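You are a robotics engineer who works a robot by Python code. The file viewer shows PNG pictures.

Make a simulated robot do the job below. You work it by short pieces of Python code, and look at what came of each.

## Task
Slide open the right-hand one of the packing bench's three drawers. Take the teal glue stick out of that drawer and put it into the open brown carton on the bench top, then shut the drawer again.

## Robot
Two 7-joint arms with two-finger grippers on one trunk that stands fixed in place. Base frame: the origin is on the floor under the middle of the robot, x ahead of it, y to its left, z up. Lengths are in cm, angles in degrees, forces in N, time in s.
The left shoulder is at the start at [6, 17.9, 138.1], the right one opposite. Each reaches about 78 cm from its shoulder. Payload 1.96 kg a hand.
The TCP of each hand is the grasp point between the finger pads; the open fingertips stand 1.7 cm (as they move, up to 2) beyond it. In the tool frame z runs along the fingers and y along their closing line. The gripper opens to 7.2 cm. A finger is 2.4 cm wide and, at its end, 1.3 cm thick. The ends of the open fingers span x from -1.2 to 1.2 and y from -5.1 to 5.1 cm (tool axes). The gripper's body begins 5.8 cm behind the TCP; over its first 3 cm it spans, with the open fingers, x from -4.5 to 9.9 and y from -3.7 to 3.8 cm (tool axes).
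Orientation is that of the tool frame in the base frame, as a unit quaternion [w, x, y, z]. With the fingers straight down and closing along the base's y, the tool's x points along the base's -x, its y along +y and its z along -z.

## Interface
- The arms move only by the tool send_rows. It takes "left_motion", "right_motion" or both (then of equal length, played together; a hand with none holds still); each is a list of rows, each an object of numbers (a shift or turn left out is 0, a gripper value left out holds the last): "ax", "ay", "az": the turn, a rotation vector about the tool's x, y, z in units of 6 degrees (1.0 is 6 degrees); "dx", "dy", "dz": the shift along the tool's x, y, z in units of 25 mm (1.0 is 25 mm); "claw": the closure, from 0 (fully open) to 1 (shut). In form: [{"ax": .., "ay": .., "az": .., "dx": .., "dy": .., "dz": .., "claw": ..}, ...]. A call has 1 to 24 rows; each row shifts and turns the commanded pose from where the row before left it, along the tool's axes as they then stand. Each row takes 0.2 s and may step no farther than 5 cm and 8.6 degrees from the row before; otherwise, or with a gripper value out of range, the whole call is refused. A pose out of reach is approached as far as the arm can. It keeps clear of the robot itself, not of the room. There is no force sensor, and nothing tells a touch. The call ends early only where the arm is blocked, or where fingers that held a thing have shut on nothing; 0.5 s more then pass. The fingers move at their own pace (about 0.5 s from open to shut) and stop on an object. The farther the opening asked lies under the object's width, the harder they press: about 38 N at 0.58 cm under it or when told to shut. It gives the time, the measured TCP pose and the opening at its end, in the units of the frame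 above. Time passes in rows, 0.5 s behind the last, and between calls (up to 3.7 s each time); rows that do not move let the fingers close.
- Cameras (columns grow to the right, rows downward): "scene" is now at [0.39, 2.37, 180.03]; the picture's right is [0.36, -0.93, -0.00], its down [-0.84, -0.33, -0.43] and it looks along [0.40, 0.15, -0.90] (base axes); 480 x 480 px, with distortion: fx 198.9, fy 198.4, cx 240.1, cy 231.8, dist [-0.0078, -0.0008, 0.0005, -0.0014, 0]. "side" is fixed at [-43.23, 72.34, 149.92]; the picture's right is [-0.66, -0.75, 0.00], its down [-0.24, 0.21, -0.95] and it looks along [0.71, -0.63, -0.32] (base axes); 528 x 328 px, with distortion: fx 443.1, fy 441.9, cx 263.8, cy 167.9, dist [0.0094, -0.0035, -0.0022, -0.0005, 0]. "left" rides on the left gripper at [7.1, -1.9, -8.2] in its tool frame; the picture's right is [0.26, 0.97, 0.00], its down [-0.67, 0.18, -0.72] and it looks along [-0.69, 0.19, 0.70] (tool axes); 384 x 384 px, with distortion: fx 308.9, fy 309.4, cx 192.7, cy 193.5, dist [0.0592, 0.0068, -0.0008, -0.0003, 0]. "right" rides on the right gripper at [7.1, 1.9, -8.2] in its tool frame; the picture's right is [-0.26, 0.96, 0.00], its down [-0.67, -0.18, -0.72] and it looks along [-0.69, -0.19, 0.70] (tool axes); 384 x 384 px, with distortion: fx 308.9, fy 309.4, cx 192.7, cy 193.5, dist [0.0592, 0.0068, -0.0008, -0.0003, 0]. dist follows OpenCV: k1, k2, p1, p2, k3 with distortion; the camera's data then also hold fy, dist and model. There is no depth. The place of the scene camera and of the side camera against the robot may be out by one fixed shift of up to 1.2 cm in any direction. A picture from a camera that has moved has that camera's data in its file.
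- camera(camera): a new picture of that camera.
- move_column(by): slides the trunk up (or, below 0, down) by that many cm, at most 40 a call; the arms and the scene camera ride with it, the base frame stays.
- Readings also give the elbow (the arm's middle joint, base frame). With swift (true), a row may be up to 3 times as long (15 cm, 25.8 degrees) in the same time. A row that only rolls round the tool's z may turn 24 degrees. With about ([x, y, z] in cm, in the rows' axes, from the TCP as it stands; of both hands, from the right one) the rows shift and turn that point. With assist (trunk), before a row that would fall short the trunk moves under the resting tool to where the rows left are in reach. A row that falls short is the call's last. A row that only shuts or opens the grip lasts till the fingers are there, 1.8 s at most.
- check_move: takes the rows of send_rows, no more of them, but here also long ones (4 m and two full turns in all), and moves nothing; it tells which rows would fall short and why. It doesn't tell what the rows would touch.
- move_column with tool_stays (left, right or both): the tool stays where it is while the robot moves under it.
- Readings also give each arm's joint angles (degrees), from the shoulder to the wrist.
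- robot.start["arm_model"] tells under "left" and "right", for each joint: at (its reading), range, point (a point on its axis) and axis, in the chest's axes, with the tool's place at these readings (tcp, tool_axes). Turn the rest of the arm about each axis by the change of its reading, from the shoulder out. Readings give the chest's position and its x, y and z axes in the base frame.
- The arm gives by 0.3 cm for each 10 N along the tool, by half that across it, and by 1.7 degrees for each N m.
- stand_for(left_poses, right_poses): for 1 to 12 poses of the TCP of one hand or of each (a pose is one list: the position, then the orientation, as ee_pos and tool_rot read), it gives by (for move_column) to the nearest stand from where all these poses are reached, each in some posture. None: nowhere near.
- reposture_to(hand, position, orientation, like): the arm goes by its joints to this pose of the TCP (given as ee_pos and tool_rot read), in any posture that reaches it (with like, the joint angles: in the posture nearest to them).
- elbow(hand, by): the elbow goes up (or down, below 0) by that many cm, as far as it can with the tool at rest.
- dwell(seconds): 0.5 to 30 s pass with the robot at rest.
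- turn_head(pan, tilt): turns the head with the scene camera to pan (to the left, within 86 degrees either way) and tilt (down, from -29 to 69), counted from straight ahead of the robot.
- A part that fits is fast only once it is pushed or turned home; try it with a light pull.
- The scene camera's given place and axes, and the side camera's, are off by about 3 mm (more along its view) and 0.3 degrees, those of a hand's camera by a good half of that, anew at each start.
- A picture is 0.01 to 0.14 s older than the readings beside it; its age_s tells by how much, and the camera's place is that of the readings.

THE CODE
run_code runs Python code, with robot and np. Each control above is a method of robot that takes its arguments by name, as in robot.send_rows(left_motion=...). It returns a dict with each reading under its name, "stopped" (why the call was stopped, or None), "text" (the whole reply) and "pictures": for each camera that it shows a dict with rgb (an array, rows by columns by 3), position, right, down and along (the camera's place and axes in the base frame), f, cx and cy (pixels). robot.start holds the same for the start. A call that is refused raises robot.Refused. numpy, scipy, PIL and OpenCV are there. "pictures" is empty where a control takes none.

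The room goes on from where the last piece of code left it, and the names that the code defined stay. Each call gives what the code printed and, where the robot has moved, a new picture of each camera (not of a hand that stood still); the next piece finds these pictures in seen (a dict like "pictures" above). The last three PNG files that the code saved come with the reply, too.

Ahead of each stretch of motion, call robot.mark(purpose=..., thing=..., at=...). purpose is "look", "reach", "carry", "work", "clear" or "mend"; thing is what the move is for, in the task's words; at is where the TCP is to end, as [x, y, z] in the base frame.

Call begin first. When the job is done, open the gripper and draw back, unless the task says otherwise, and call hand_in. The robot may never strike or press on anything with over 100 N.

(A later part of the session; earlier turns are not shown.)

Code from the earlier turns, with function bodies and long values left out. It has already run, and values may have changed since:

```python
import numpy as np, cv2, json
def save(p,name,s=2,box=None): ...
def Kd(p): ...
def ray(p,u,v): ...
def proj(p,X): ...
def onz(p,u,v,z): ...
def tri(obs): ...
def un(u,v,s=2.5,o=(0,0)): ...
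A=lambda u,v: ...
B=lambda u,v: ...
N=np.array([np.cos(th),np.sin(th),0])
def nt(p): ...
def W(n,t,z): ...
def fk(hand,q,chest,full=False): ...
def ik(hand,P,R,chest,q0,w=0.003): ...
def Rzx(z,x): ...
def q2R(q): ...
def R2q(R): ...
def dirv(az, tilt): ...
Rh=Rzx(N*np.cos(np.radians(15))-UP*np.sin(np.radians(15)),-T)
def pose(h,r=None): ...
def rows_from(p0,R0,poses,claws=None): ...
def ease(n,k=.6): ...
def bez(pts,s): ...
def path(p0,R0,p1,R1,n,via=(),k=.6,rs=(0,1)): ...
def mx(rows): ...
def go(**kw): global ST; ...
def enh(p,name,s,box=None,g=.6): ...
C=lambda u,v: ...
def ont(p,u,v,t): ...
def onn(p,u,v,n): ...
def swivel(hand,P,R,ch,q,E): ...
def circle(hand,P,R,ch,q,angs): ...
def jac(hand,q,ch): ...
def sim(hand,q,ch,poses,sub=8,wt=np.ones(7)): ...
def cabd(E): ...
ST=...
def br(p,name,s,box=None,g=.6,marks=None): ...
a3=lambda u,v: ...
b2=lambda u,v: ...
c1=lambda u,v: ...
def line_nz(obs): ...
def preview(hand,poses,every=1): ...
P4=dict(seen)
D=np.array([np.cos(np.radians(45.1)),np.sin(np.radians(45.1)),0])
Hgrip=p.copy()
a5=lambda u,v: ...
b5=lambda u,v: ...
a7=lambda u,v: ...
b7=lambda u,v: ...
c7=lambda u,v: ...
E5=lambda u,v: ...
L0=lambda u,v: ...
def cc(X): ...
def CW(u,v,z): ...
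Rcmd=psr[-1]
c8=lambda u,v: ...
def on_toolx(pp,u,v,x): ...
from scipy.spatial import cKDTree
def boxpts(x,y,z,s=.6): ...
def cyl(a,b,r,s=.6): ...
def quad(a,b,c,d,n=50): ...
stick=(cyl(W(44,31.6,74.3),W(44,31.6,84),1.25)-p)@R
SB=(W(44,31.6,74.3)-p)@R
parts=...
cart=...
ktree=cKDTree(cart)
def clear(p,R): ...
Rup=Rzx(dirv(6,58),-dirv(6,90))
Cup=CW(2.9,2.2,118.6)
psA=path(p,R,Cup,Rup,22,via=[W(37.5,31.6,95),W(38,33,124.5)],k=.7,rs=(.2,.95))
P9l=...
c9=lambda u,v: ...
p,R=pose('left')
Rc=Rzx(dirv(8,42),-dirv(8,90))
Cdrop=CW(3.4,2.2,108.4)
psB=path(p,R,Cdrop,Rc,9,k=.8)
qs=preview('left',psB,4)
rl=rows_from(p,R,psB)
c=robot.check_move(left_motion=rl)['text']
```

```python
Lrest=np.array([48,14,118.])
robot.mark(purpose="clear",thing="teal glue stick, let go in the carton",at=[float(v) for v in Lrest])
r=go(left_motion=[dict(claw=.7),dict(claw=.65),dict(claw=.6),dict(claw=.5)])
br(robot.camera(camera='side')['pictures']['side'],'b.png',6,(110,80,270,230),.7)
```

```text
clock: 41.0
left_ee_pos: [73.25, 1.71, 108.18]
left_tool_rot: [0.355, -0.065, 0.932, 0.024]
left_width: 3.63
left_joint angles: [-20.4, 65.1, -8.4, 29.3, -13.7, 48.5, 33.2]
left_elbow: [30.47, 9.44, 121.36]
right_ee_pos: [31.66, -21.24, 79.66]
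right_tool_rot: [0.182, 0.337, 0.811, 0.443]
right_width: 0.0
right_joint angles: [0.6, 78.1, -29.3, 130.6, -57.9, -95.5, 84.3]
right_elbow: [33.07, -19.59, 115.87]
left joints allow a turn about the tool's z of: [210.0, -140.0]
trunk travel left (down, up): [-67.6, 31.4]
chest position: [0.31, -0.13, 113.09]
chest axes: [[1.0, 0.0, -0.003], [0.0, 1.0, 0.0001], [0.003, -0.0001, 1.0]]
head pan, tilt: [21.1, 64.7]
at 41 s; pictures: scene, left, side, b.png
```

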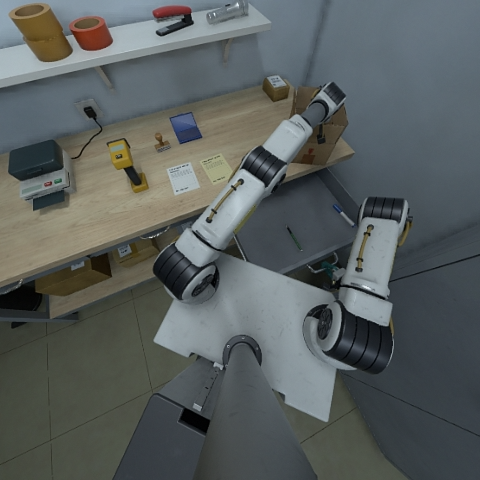

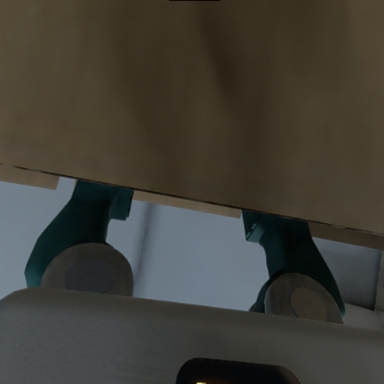

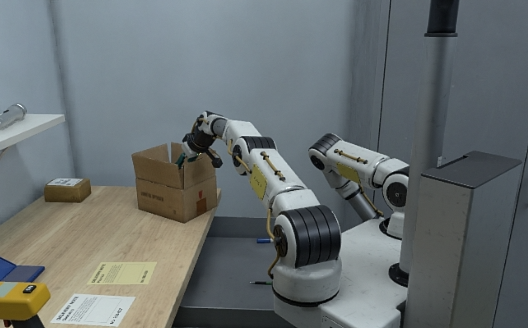

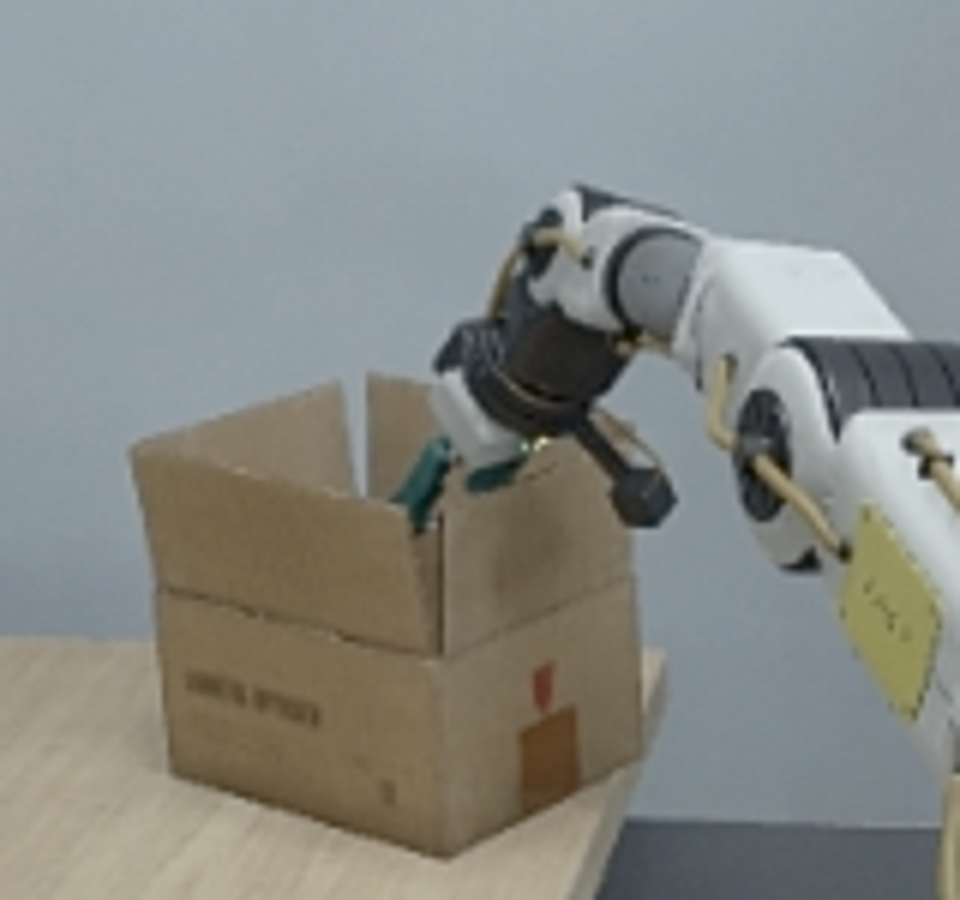

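```python
parts.pop('stick',None)
p,R=pose('left')
Lrest=np.array([40,16,110.]);Rrest=Rzx(dirv(0,14),[-1,0,0])
ps=path(p,R,Lrest,Rrest,16,via=[CW(0,2.2,119),np.array([55,9,118.])],k=.8,rs=(.3,1))
print([min(min(v) for v in clear(a,b).values()) for a,b in ps])
qs=preview('left',ps,3)
rl=rows_from(p,R,ps,[None]*5+list(np.linspace(.45,0,8))+[None]*3)
c=robot.check_move(left_motion=rl)['text'];print(mx(rl),c)
if 'every row' in c and min(min(min(v) for v in clear(a,b).values()) for a,b in ps)>1:
    robot.mark(purpose="clear",thing="open brown carton",at=[float(v) for v in Lrest])
    r=go(left_motion=rl)
    br(robot.camera(camera='scene')['pictures']['scene'],'a.png',10,(270,75,365,175),.7)
```

```text
[1.2, 1.6, 2.0, 2.1, 2.4, 3.4, 5.1, 7.0, 8.9, 11.5, 14.4, 17.5, 20.5, 19.7, 19.0, 18.6]
0 [-20.  65.  -8.  30. -14.  49.  33.] tcp [ 52.55  50.74 108.86] elb [ 28.04  15.24 121.65] wr [ 42.62  43.13 122.9 ] [43.3, 41.3, 45.7]
3 [-22.  52.  -9.  45. -14.  46.  34.] tcp [ 51.07  48.72 112.8 ] elb [ 26.33  13.31 127.05] wr [ 41.14  41.11 126.84] [43.5, 41.0, 44.4]
6 [-23.  33.  -8.  69. -14.  44.  31.] tcp [ 48.29  42.35 115.88] elb [ 23.96   7.99 133.93] wr [ 39.38  35.29 130.84] [46.2, 42.7, 43.6]
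9 [-18.  14.  -6.  94.  -9.  47.  21.] tcp [ 44.71  32.24 115.44] elb [ 21.67   0.64 138.47] wr [ 38.24  26.68 132.2 ] [51.2, 47.0, 45.3]
12 [-15.  -0.  -7. 115.  -4.  47.  11.] tcp [ 41.34  22.39 112.4 ] elb [ 18.94  -5.49 140.15] wr [ 37.02  18.32 130.24] [55.5, 51.2, 48.4]
15 [-13.  -7.  -9. 126.  -3.  47.   5.] tcp [ 39.51  17.18 110.  ] elb [ 17.5   -8.23 140.34] wr [ 36.31  13.95 128.24] [57.5, 53.3, 50.4]
(np.float64(3.8456910694765476), np.float64(3.583936250629645)) every row is in reach
clock: 44.7
left_ee_pos: [39.85, 15.86, 109.81]
left_tool_rot: [0.124, 0.0, 0.992, -0.001]
left_width: 7.18
left_joint angles: [-13.8, -7.4, -9.3, 126.4, -3.1, 46.5, 6.3]
left_elbow: [5.97, 18.38, 140.19]
right_ee_pos: [31.66, -21.24, 79.66]
right_tool_rot: [0.181, 0.336, 0.811, 0.443]
right_width: 0.0
right_joint angles: [0.6, 78.1, -29.3, 130.4, -58.0, -95.3, 84.7]
right_elbow: [33.07, -19.59, 115.87]
left joints allow a turn about the tool's z of: [180.0, -170.0]
trunk travel left (down, up): [-67.6, 31.4]
chest position: [0.25, -0.06, 113.02]
chest axes: [[1.0, 0.0, -0.002], [0.0, 1.0, -0.0002], [0.002, 0.0002, 1.0]]
head pan, tilt: [21.1, 64.7]
at 45 s; pictures: scene, left, side, a.png
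```

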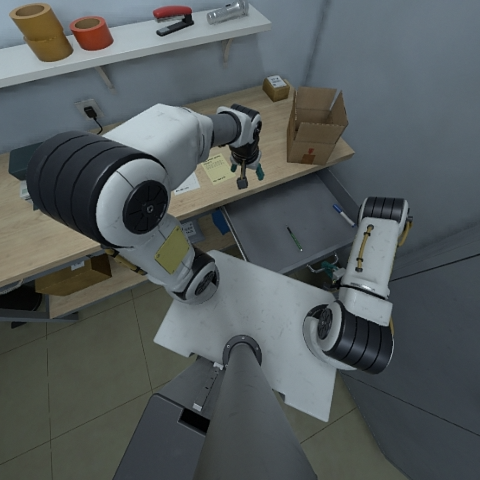

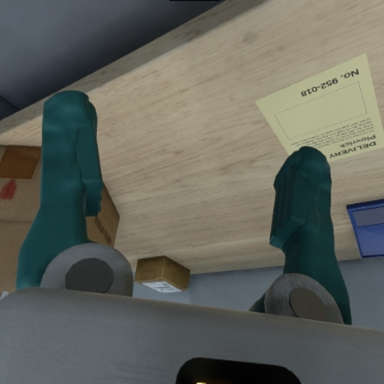

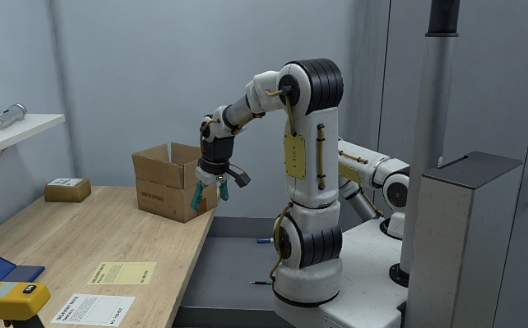

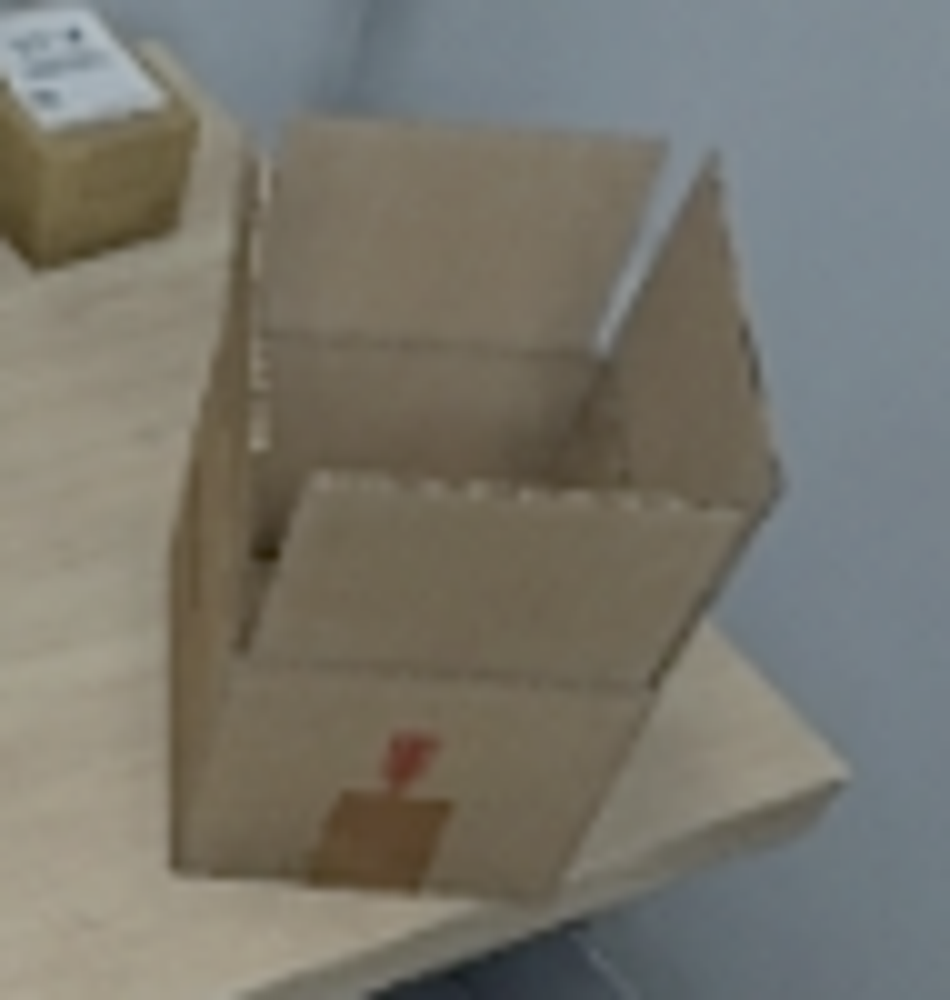

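```python
pr,Rr=Rcmd
print(nt(pr),nt(ST['right_ee_pos']),nt(Hgrip))
tgt=Hgrip+0.15*D
ps=path(pr,Rr,tgt,Rh,24,k=.95,rs=(.05,.7))
preview('right',ps,3)
rr=rows_from(pr,Rr,ps)
c=robot.check_move(right_motion=rr)['text'];print(mx(rr),c)
if 'every row' in c:
    robot.mark(purpose="work",thing="right-hand drawer, shut it",at=[float(v) for v in tgt])
    r=go(right_motion=rr);Rcmd=ps[-1]
    print(nt(ST['right_ee_pos']))
    Pr=robot.camera(camera='right')['pictures']['right']
    im=np.hstack([P4['right']['rgb'],Pr['rgb']]);br({'rgb':im},'a.png',2,None,.6)
```

```text
[ 7.13 37.25 79.55] [ 7.17 37.44 79.66] [47.85 37.4  79.74]
0 [  0.  78. -29. 131. -57. -95.  85.] tcp [ 7.41 37.26 79.55] elb [  9.37  37.31 115.85] wr [-8.35 37.27 89.81] [14.8, 9.8, 8.2]
3 [ -2.  76. -26. 130. -54. -92.  87.] tcp [10.34 37.27 79.56] elb [ 10.23  36.36 116.85] wr [-5.55 37.28 89.6 ] [16.1, 11.6, 8.2]
6 [ -5.  74. -20. 126. -49. -88.  89.] tcp [15.71 37.29 79.59] elb [ 11.21  35.19 117.64] wr [-0.8  37.29 88.59] [17.6, 14.1, 8.5]
9 [ -8.  73. -14. 119. -44. -83.  92.] tcp [22.58 37.31 79.62] elb [ 12.26  33.94 117.81] wr [ 5.4  37.31 87.25] [19.1, 17.2, 11.7]
12 [-10.  75.  -8. 108. -39. -78.  95.] tcp [30.07 37.34 79.66] elb [ 13.31  32.82 116.89] wr [12.27 37.34 85.73] [20.7, 20.3, 17.3]
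15 [-13.  78.  -4.  95. -35. -72.  97.] tcp [37.25 37.36 79.69] elb [ 14.29  31.74 115.17] wr [19.09 37.36 84.55] [22.1, 23.4, 23.5]
18 [-16.  82.  -2.  82. -34. -62. 101.] tcp [43.22 37.39 79.72] elb [ 15.11  30.54 113.67] wr [25.06 37.38 84.58] [23.5, 26.0, 29.2]
21 [-17.  85.  -1.  72. -34. -56. 104.] tcp [47.06 37.4  79.74] elb [ 15.53  29.76 112.08] wr [28.9 37.4 84.6] [24.3, 27.6, 32.9]
23 [-18.  86.  -1.  69. -34. -54. 105.] tcp [48.   37.4  79.74] elb [ 15.61  29.56 111.59] wr [29.83 37.4  84.6 ] [24.5, 28.0, 33.8]
(np.float64(2.5061098538847224), np.float64(1.7049070329699918)) every row is in reach
clock: 49.7
left_ee_pos: [39.9, 15.88, 109.86]
left_tool_rot: [0.124, 0.0, 0.992, 0.0]
left_width: 7.18
left_joint angles: [-13.8, -7.4, -9.3, 126.4, -3.2, 46.6, 6.4]
left_elbow: [5.87, 18.29, 140.55]
right_ee_pos: [60.53, 7.49, 79.72]
right_tool_rot: [0.235, 0.3, 0.734, 0.563]
right_width: 0.0
right_joint angles: [-17.1, 85.6, -0.5, 70.0, -34.1, -54.4, 103.9]
right_elbow: [31.92, -10.04, 111.86]
right joints allow a turn about the tool's z of: [110.0, -200.0]
trunk travel left (down, up): [-67.6, 31.4]
chest position: [0.28, 0.01, 113.19]
chest axes: [[1.0, 0.0, -0.0028], [0.0, 1.0, -0.0004], [0.0028, 0.0004, 1.0]]
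head pan, tilt: [21.1, 64.7]
[47.9  37.76 79.72]
at 50 s; pictures: scene, right, side, a.png
```

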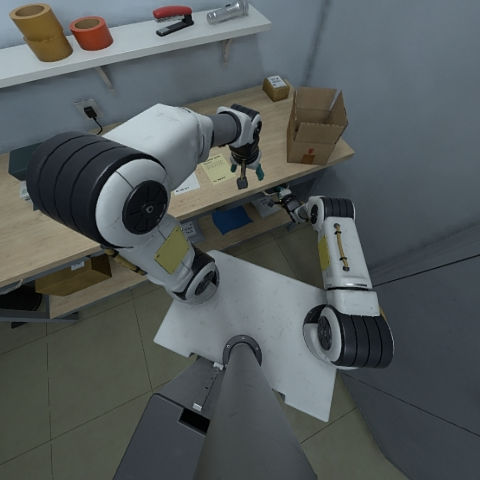

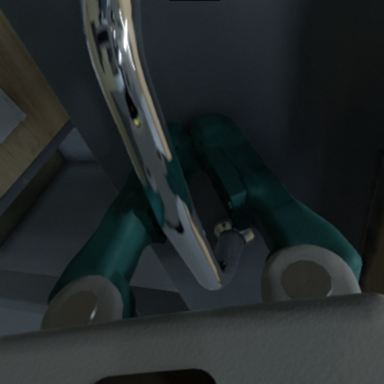

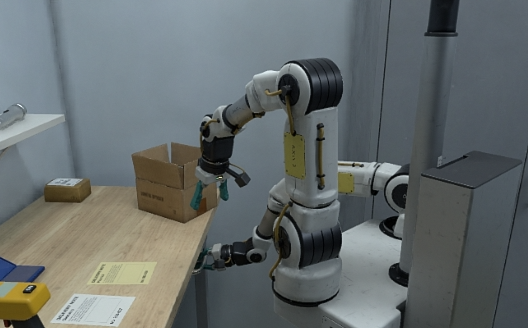

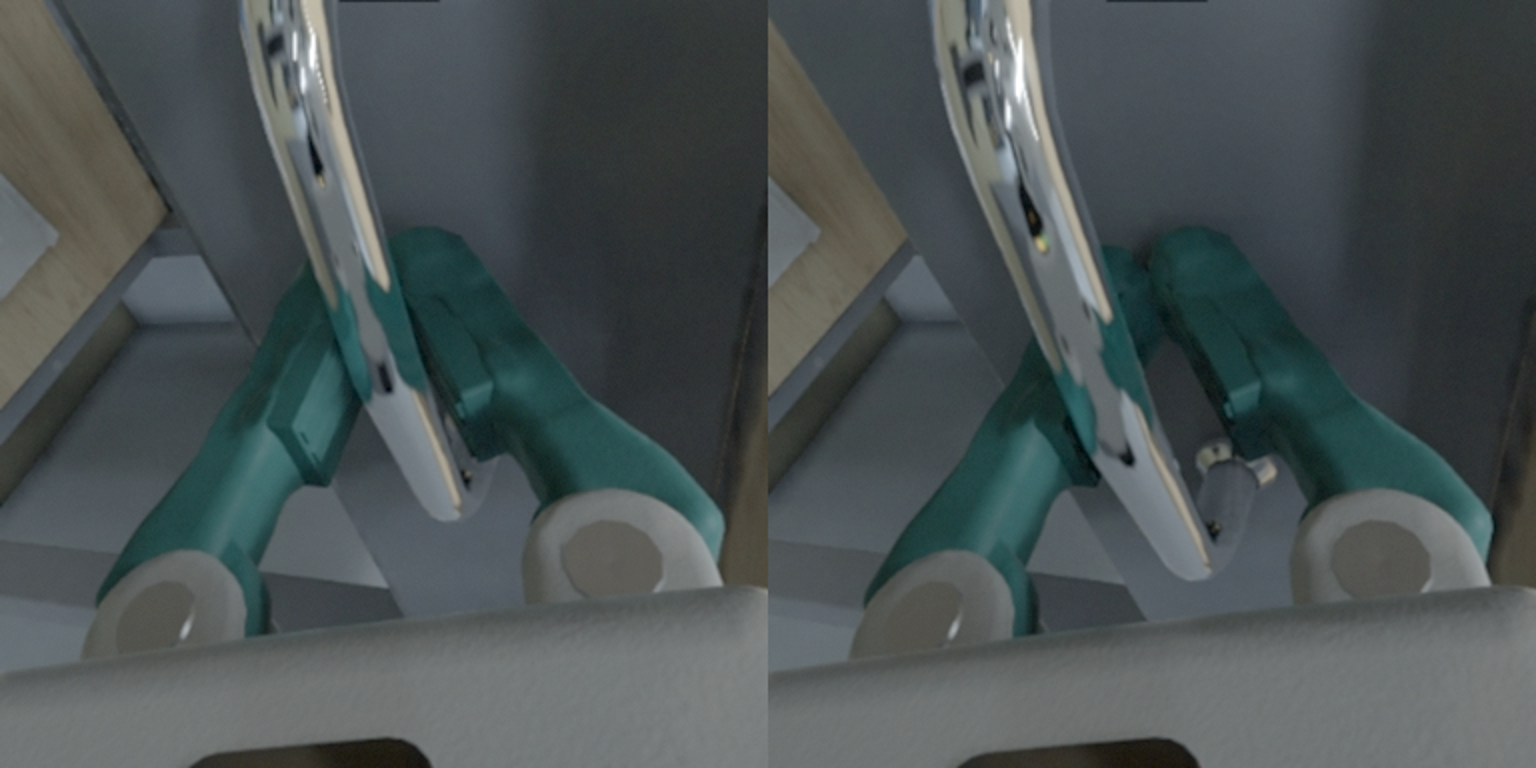

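```python
o4=lambda u,v:(P4['right'],*un(u,v,2));o9=lambda u,v:(Pr,*un(u-768,v,2))
for uv in [(72,0),(172,200),(258,345),(398,600)]: print('shut',nt(onz(*o4(*uv),73.94)))
for uv in [(770,22),(908,240),(1003,385),(1145,615)]: print('now',nt(onz(*o9(*uv),73.94)))
print('bar shut',nt(onz(*o4(358,290),79.8)),'now',nt(onz(*o9(1077,330),79.8)))
print('bend shut',nt(ont(*o4(447,520),42.6)),'now',nt(ont(*o9(1190,580),42.6)))
```

```text
shut [51.8  32.38 73.94]
shut [51.4  36.23 73.94]
shut [51.49 40.9  73.94]
shut [51.25 56.97 73.94]
now [50.05 32.35 73.94]
now [49.97 36.47 73.94]
now [50.03 41.11 73.94]
now [49.93 55.52 73.94]
bar shut [47.55 36.03 79.8 ] now [45.97 35.52 79.8 ]
bend shut [47.4  42.6  79.93] now [45.93 42.6  79.76]
at 50 s; pictures: none, as the robot has not moved
```

```python
pr,Rr=Rcmd
tgt=pr+1.8*D
ps=path(pr,Rr,tgt,Rr,5,k=.6)
robot.mark(purpose="work",thing="right-hand drawer, shut it",at=[float(v) for v in tgt])
r=go(right_motion=rows_from(pr,Rr,ps));Rcmd=ps[-1]
print(nt(ST['right_ee_pos']),nt(tgt))
Pr2=robot.camera(camera='right')['pictures']['right']
br(Pr2,'a.png',3,None,.6,[W(51.45,t,73.94) for t in (33,35,37,39,41,45,50,56)]+[W(47.5,t,79.8) for t in (35,36,37,38,39,40)]+[W(47.4,42.6,79.93)])
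```

```text
clock: 51.0
left_ee_pos: [39.74, 15.86, 109.89]
left_tool_rot: [0.125, -0.001, 0.992, 0.0]
left_width: 7.18
left_joint angles: [-13.8, -7.4, -9.3, 126.4, -3.1, 46.6, 6.4]
left_elbow: [5.87, 18.29, 140.55]
right_ee_pos: [61.42, 8.6, 79.73]
right_tool_rot: [0.234, 0.301, 0.734, 0.562]
right_width: 0.0
right_joint angles: [-17.8, 87.6, -0.1, 64.8, -34.7, -51.3, 105.5]
right_elbow: [31.7, -9.6, 110.93]
right joints allow a turn about the tool's z of: [100.0, -200.0]
trunk travel left (down, up): [-67.6, 31.4]
chest position: [0.31, -0.04, 113.2]
chest axes: [[1.0, -0.0004, -0.0014], [0.0004, 1.0, 0.0004], [0.0014, -0.0004, 1.0]]
head pan, tilt: [21.1, 64.7]
[49.32 37.61 79.73] [49.8  37.41 79.74]
at 51 s; pictures: scene, right, side, a.png
```

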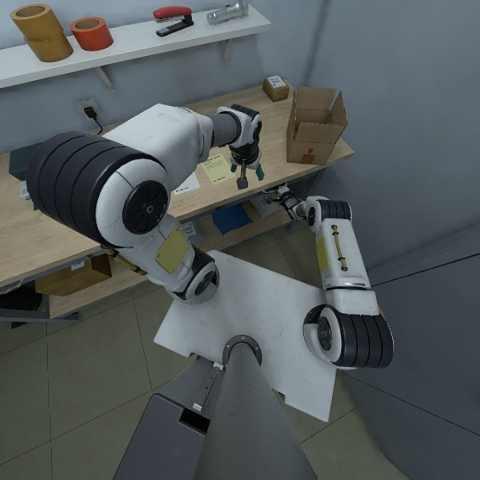

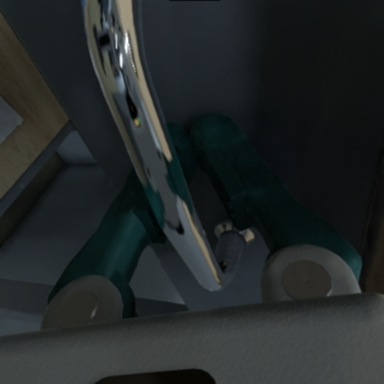

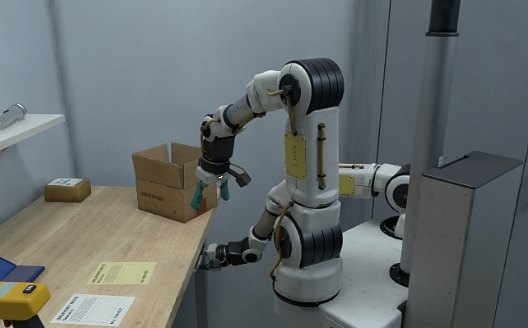

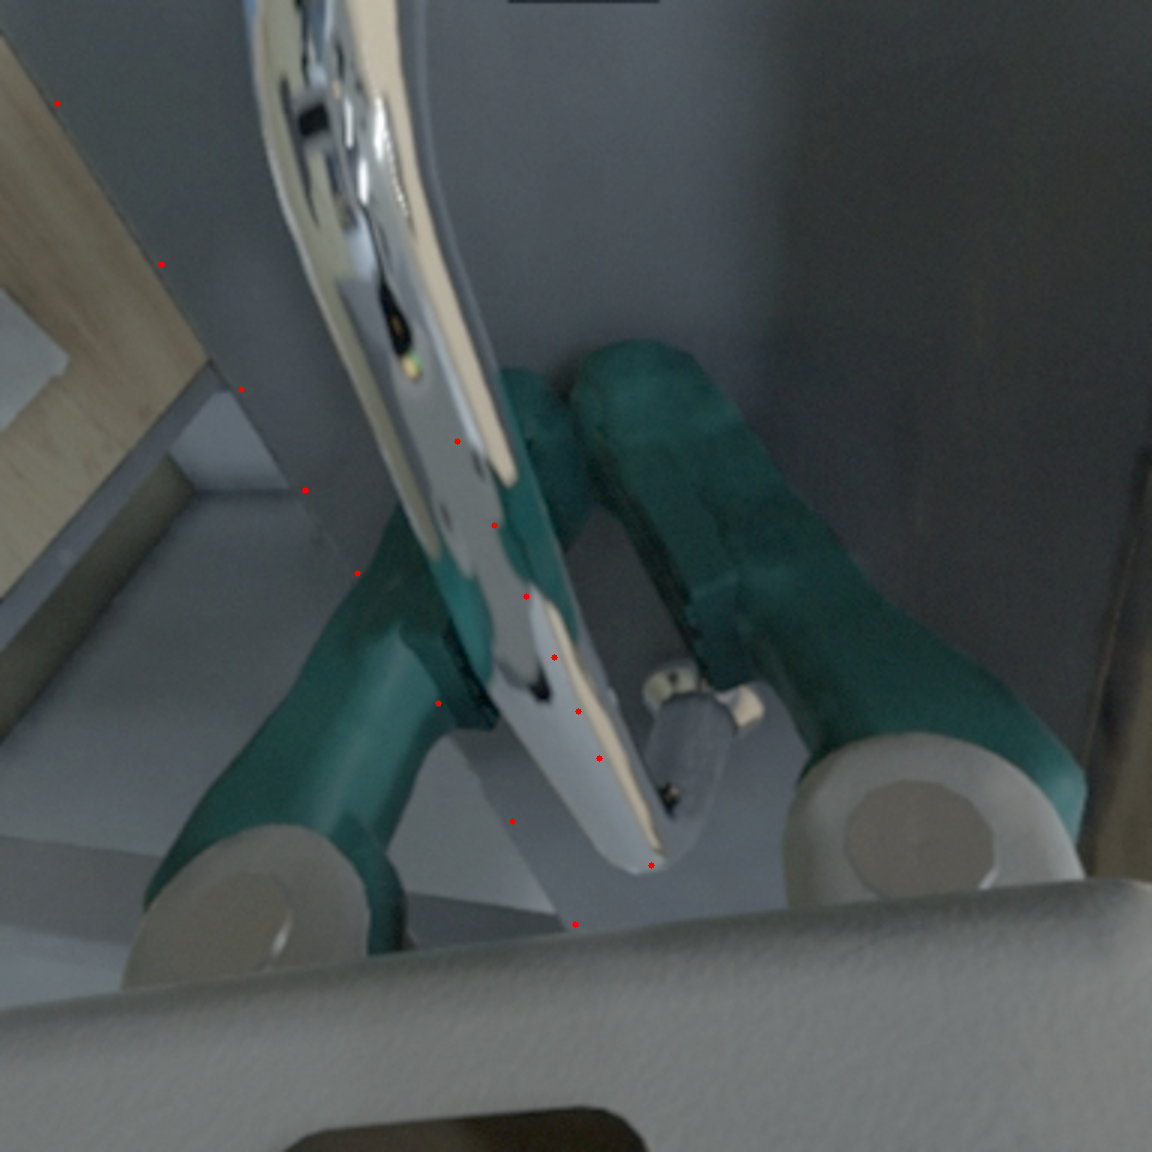

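```python
pr,Rr=Rcmd
p1=pr-1.3*D
end=W(34,37.3,82.5)
psa=path(pr,Rr,p1,Rr,2,k=0)
psb=path(p1,Rr,end,Rr,9,via=[p1-6*D],k=.9)
rr=rows_from(pr,Rr,psa,[.8,.6])+[dict(claw=.45)]+rows_from(p1,Rr,psb,[None]*4+[.35,.2,.05,0,0])
preview('right',psa+psb,5)
robot.mark(purpose="clear",thing="handle of the right-hand drawer",at=[float(v) for v in end])
r=go(right_motion=rr)
Pr3=robot.camera(camera='right')['pictures']['right']
br(Pr3,'a.png',3,None,.6,[W(51.35,64.86,73.85),W(50.78,43.46,80.14)]+[W(51.3,t,73.94) for t in (35,40,45,50)]+[W(47.5,t,79.7) for t in (36,37,38)])
br(robot.camera(camera='scene')['pictures']['scene'],'b.png',5,(170,60,400,290),.7)
br(robot.camera(camera='side')['pictures']['side'],'c.png',4,(0,100,300,328),.8)
```

```text
0 [-18.  88.   0.  66. -35. -52. 105.] tcp [49.15 37.41 79.74] elb [ 15.67  29.47 110.96] wr [30.98 37.41 84.6 ] [24.6, 28.3, 34.9]
5 [-15.  81.  -1.  84. -34. -62. 100.] tcp [43.02 37.38 80.23] elb [ 15.03  30.77 114.28] wr [24.86 37.37 85.09] [23.3, 25.8, 29.0]
10 [-11.  72.  -5. 106. -37. -76.  96.] tcp [34.  37.3 82.5] elb [ 13.44  32.37 118.38] wr [15.84 37.3  87.36] [21.0, 21.7, 20.5]
clock: 53.9
left_ee_pos: [39.93, 15.93, 109.9]
left_tool_rot: [0.123, -0.002, 0.992, 0.001]
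left_width: 7.18
left_joint angles: [-13.8, -7.1, -9.3, 126.5, -3.1, 46.2, 6.3]
left_elbow: [6.19, 18.3, 140.77]
right_ee_pos: [50.39, -2.2, 82.74]
right_tool_rot: [0.231, 0.303, 0.734, 0.563]
right_width: 7.19
right_joint angles: [-10.6, 71.4, -5.3, 106.1, -37.7, -75.9, 95.6]
right_elbow: [32.48, -13.17, 118.74]
right joints allow a turn about the tool's z of: [280.0, -210.0]
trunk travel left (down, up): [-67.6, 31.4]
chest position: [0.17, -0.04, 113.43]
chest axes: [[1.0, 0.0, -0.0016], [0.0, 1.0, -0.0002], [0.0016, 0.0002, 1.0]]
head pan, tilt: [21.1, 64.7]
at 54 s; pictures: scene, right, side, a.png, b.png, c.png
```

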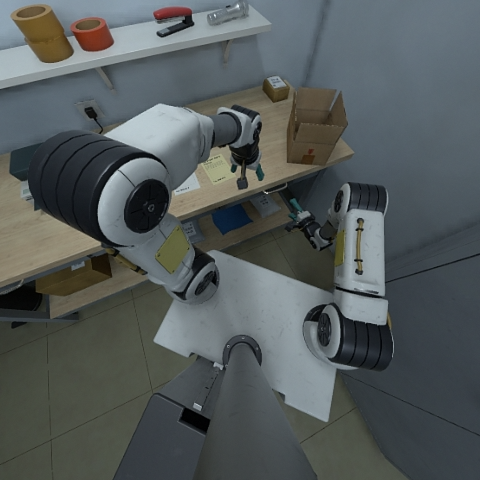

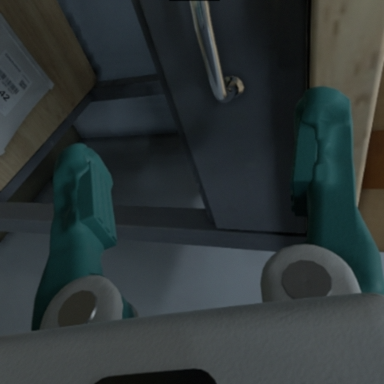

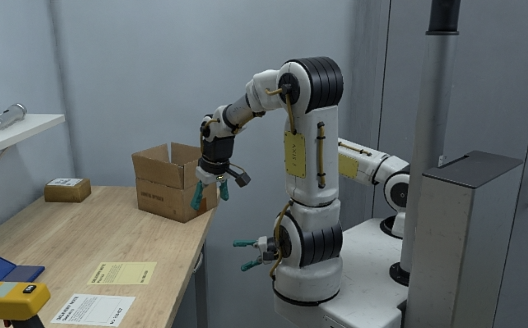

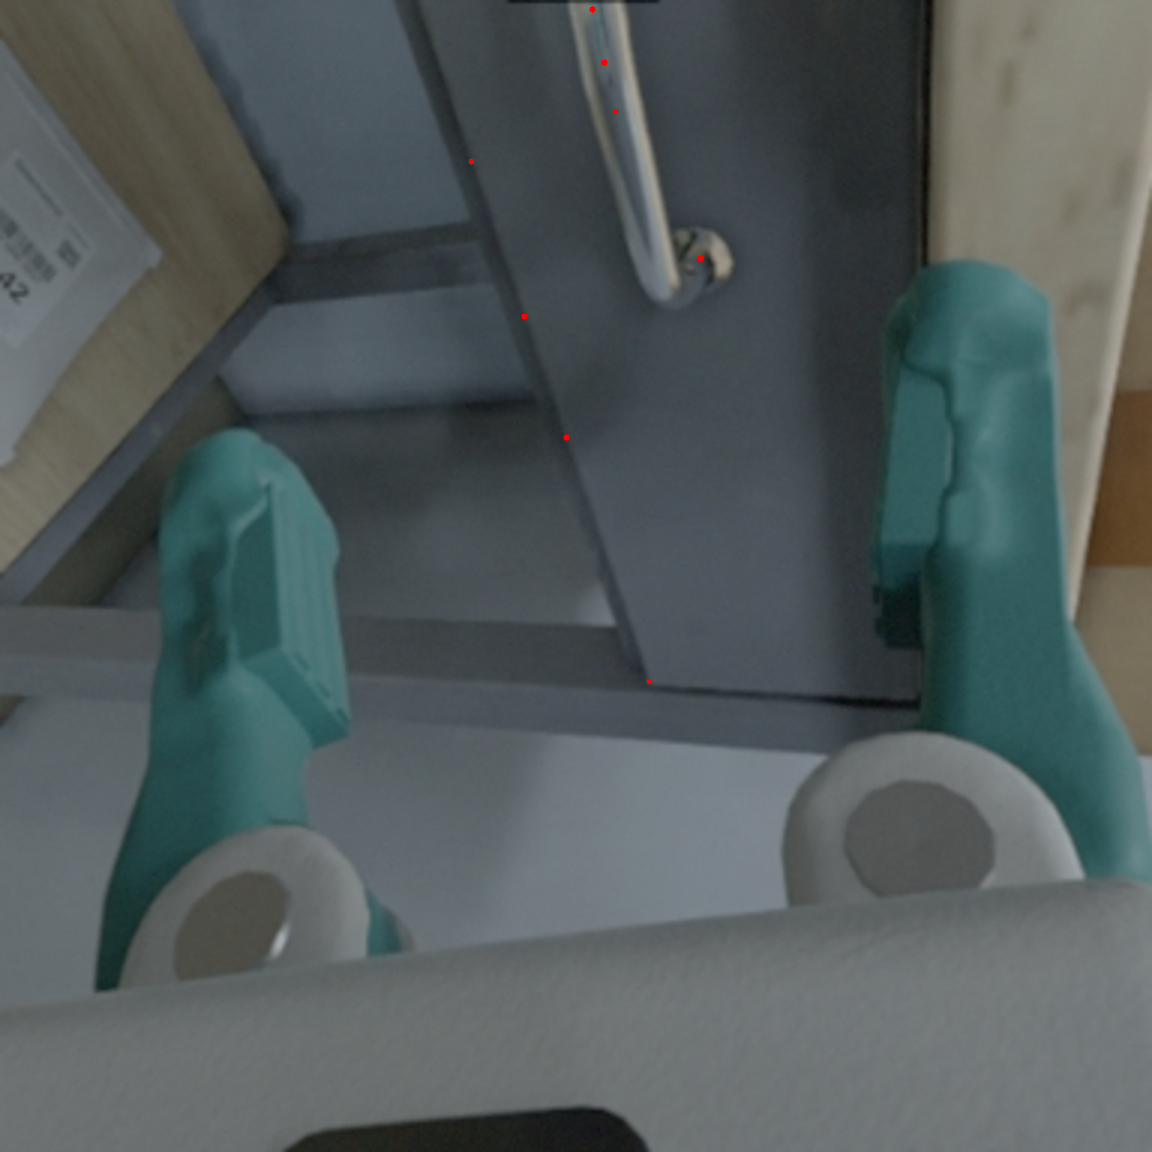

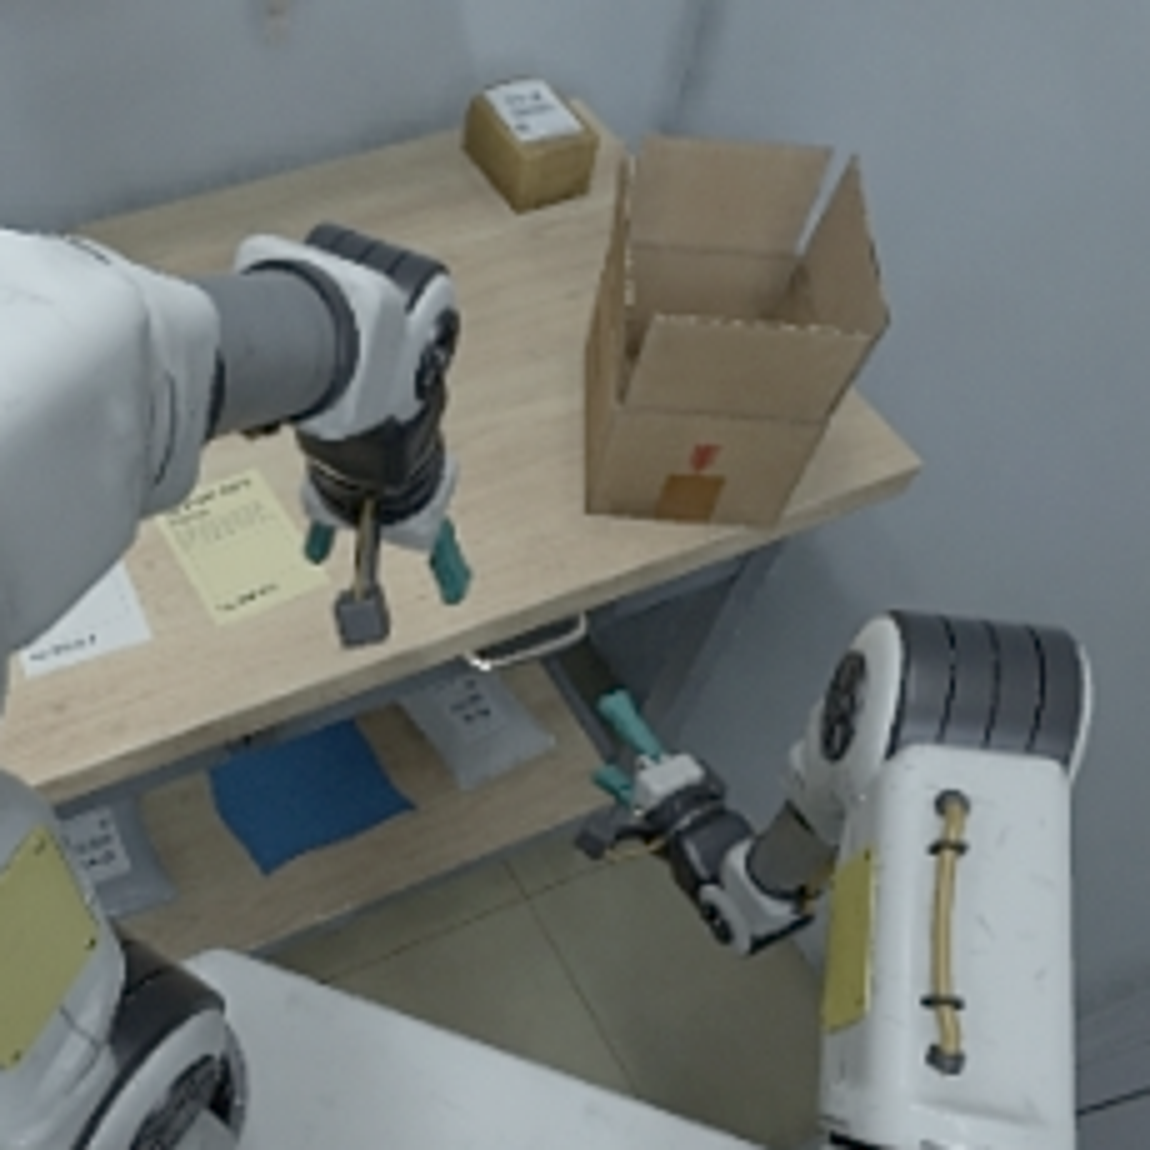

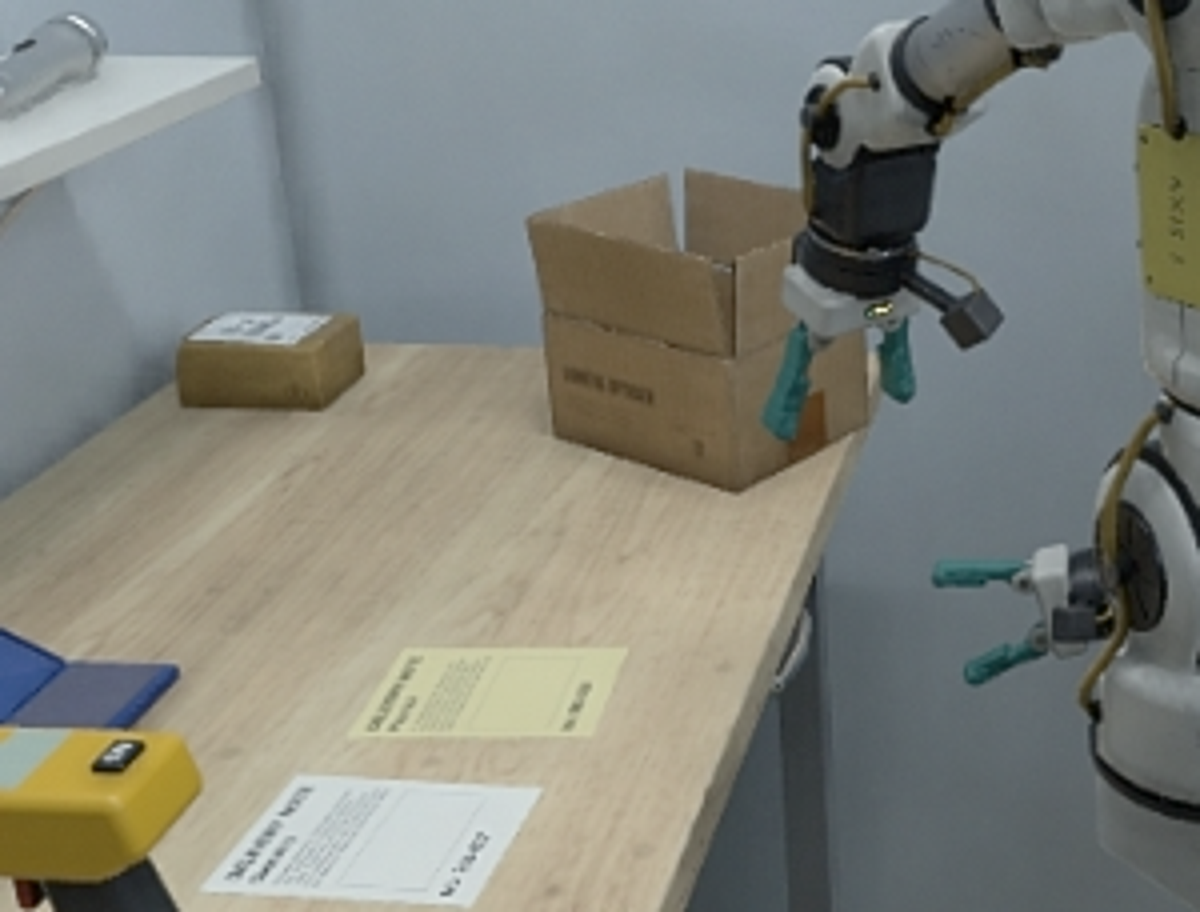

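Request:
hand_in()

```text
Handed in.
```

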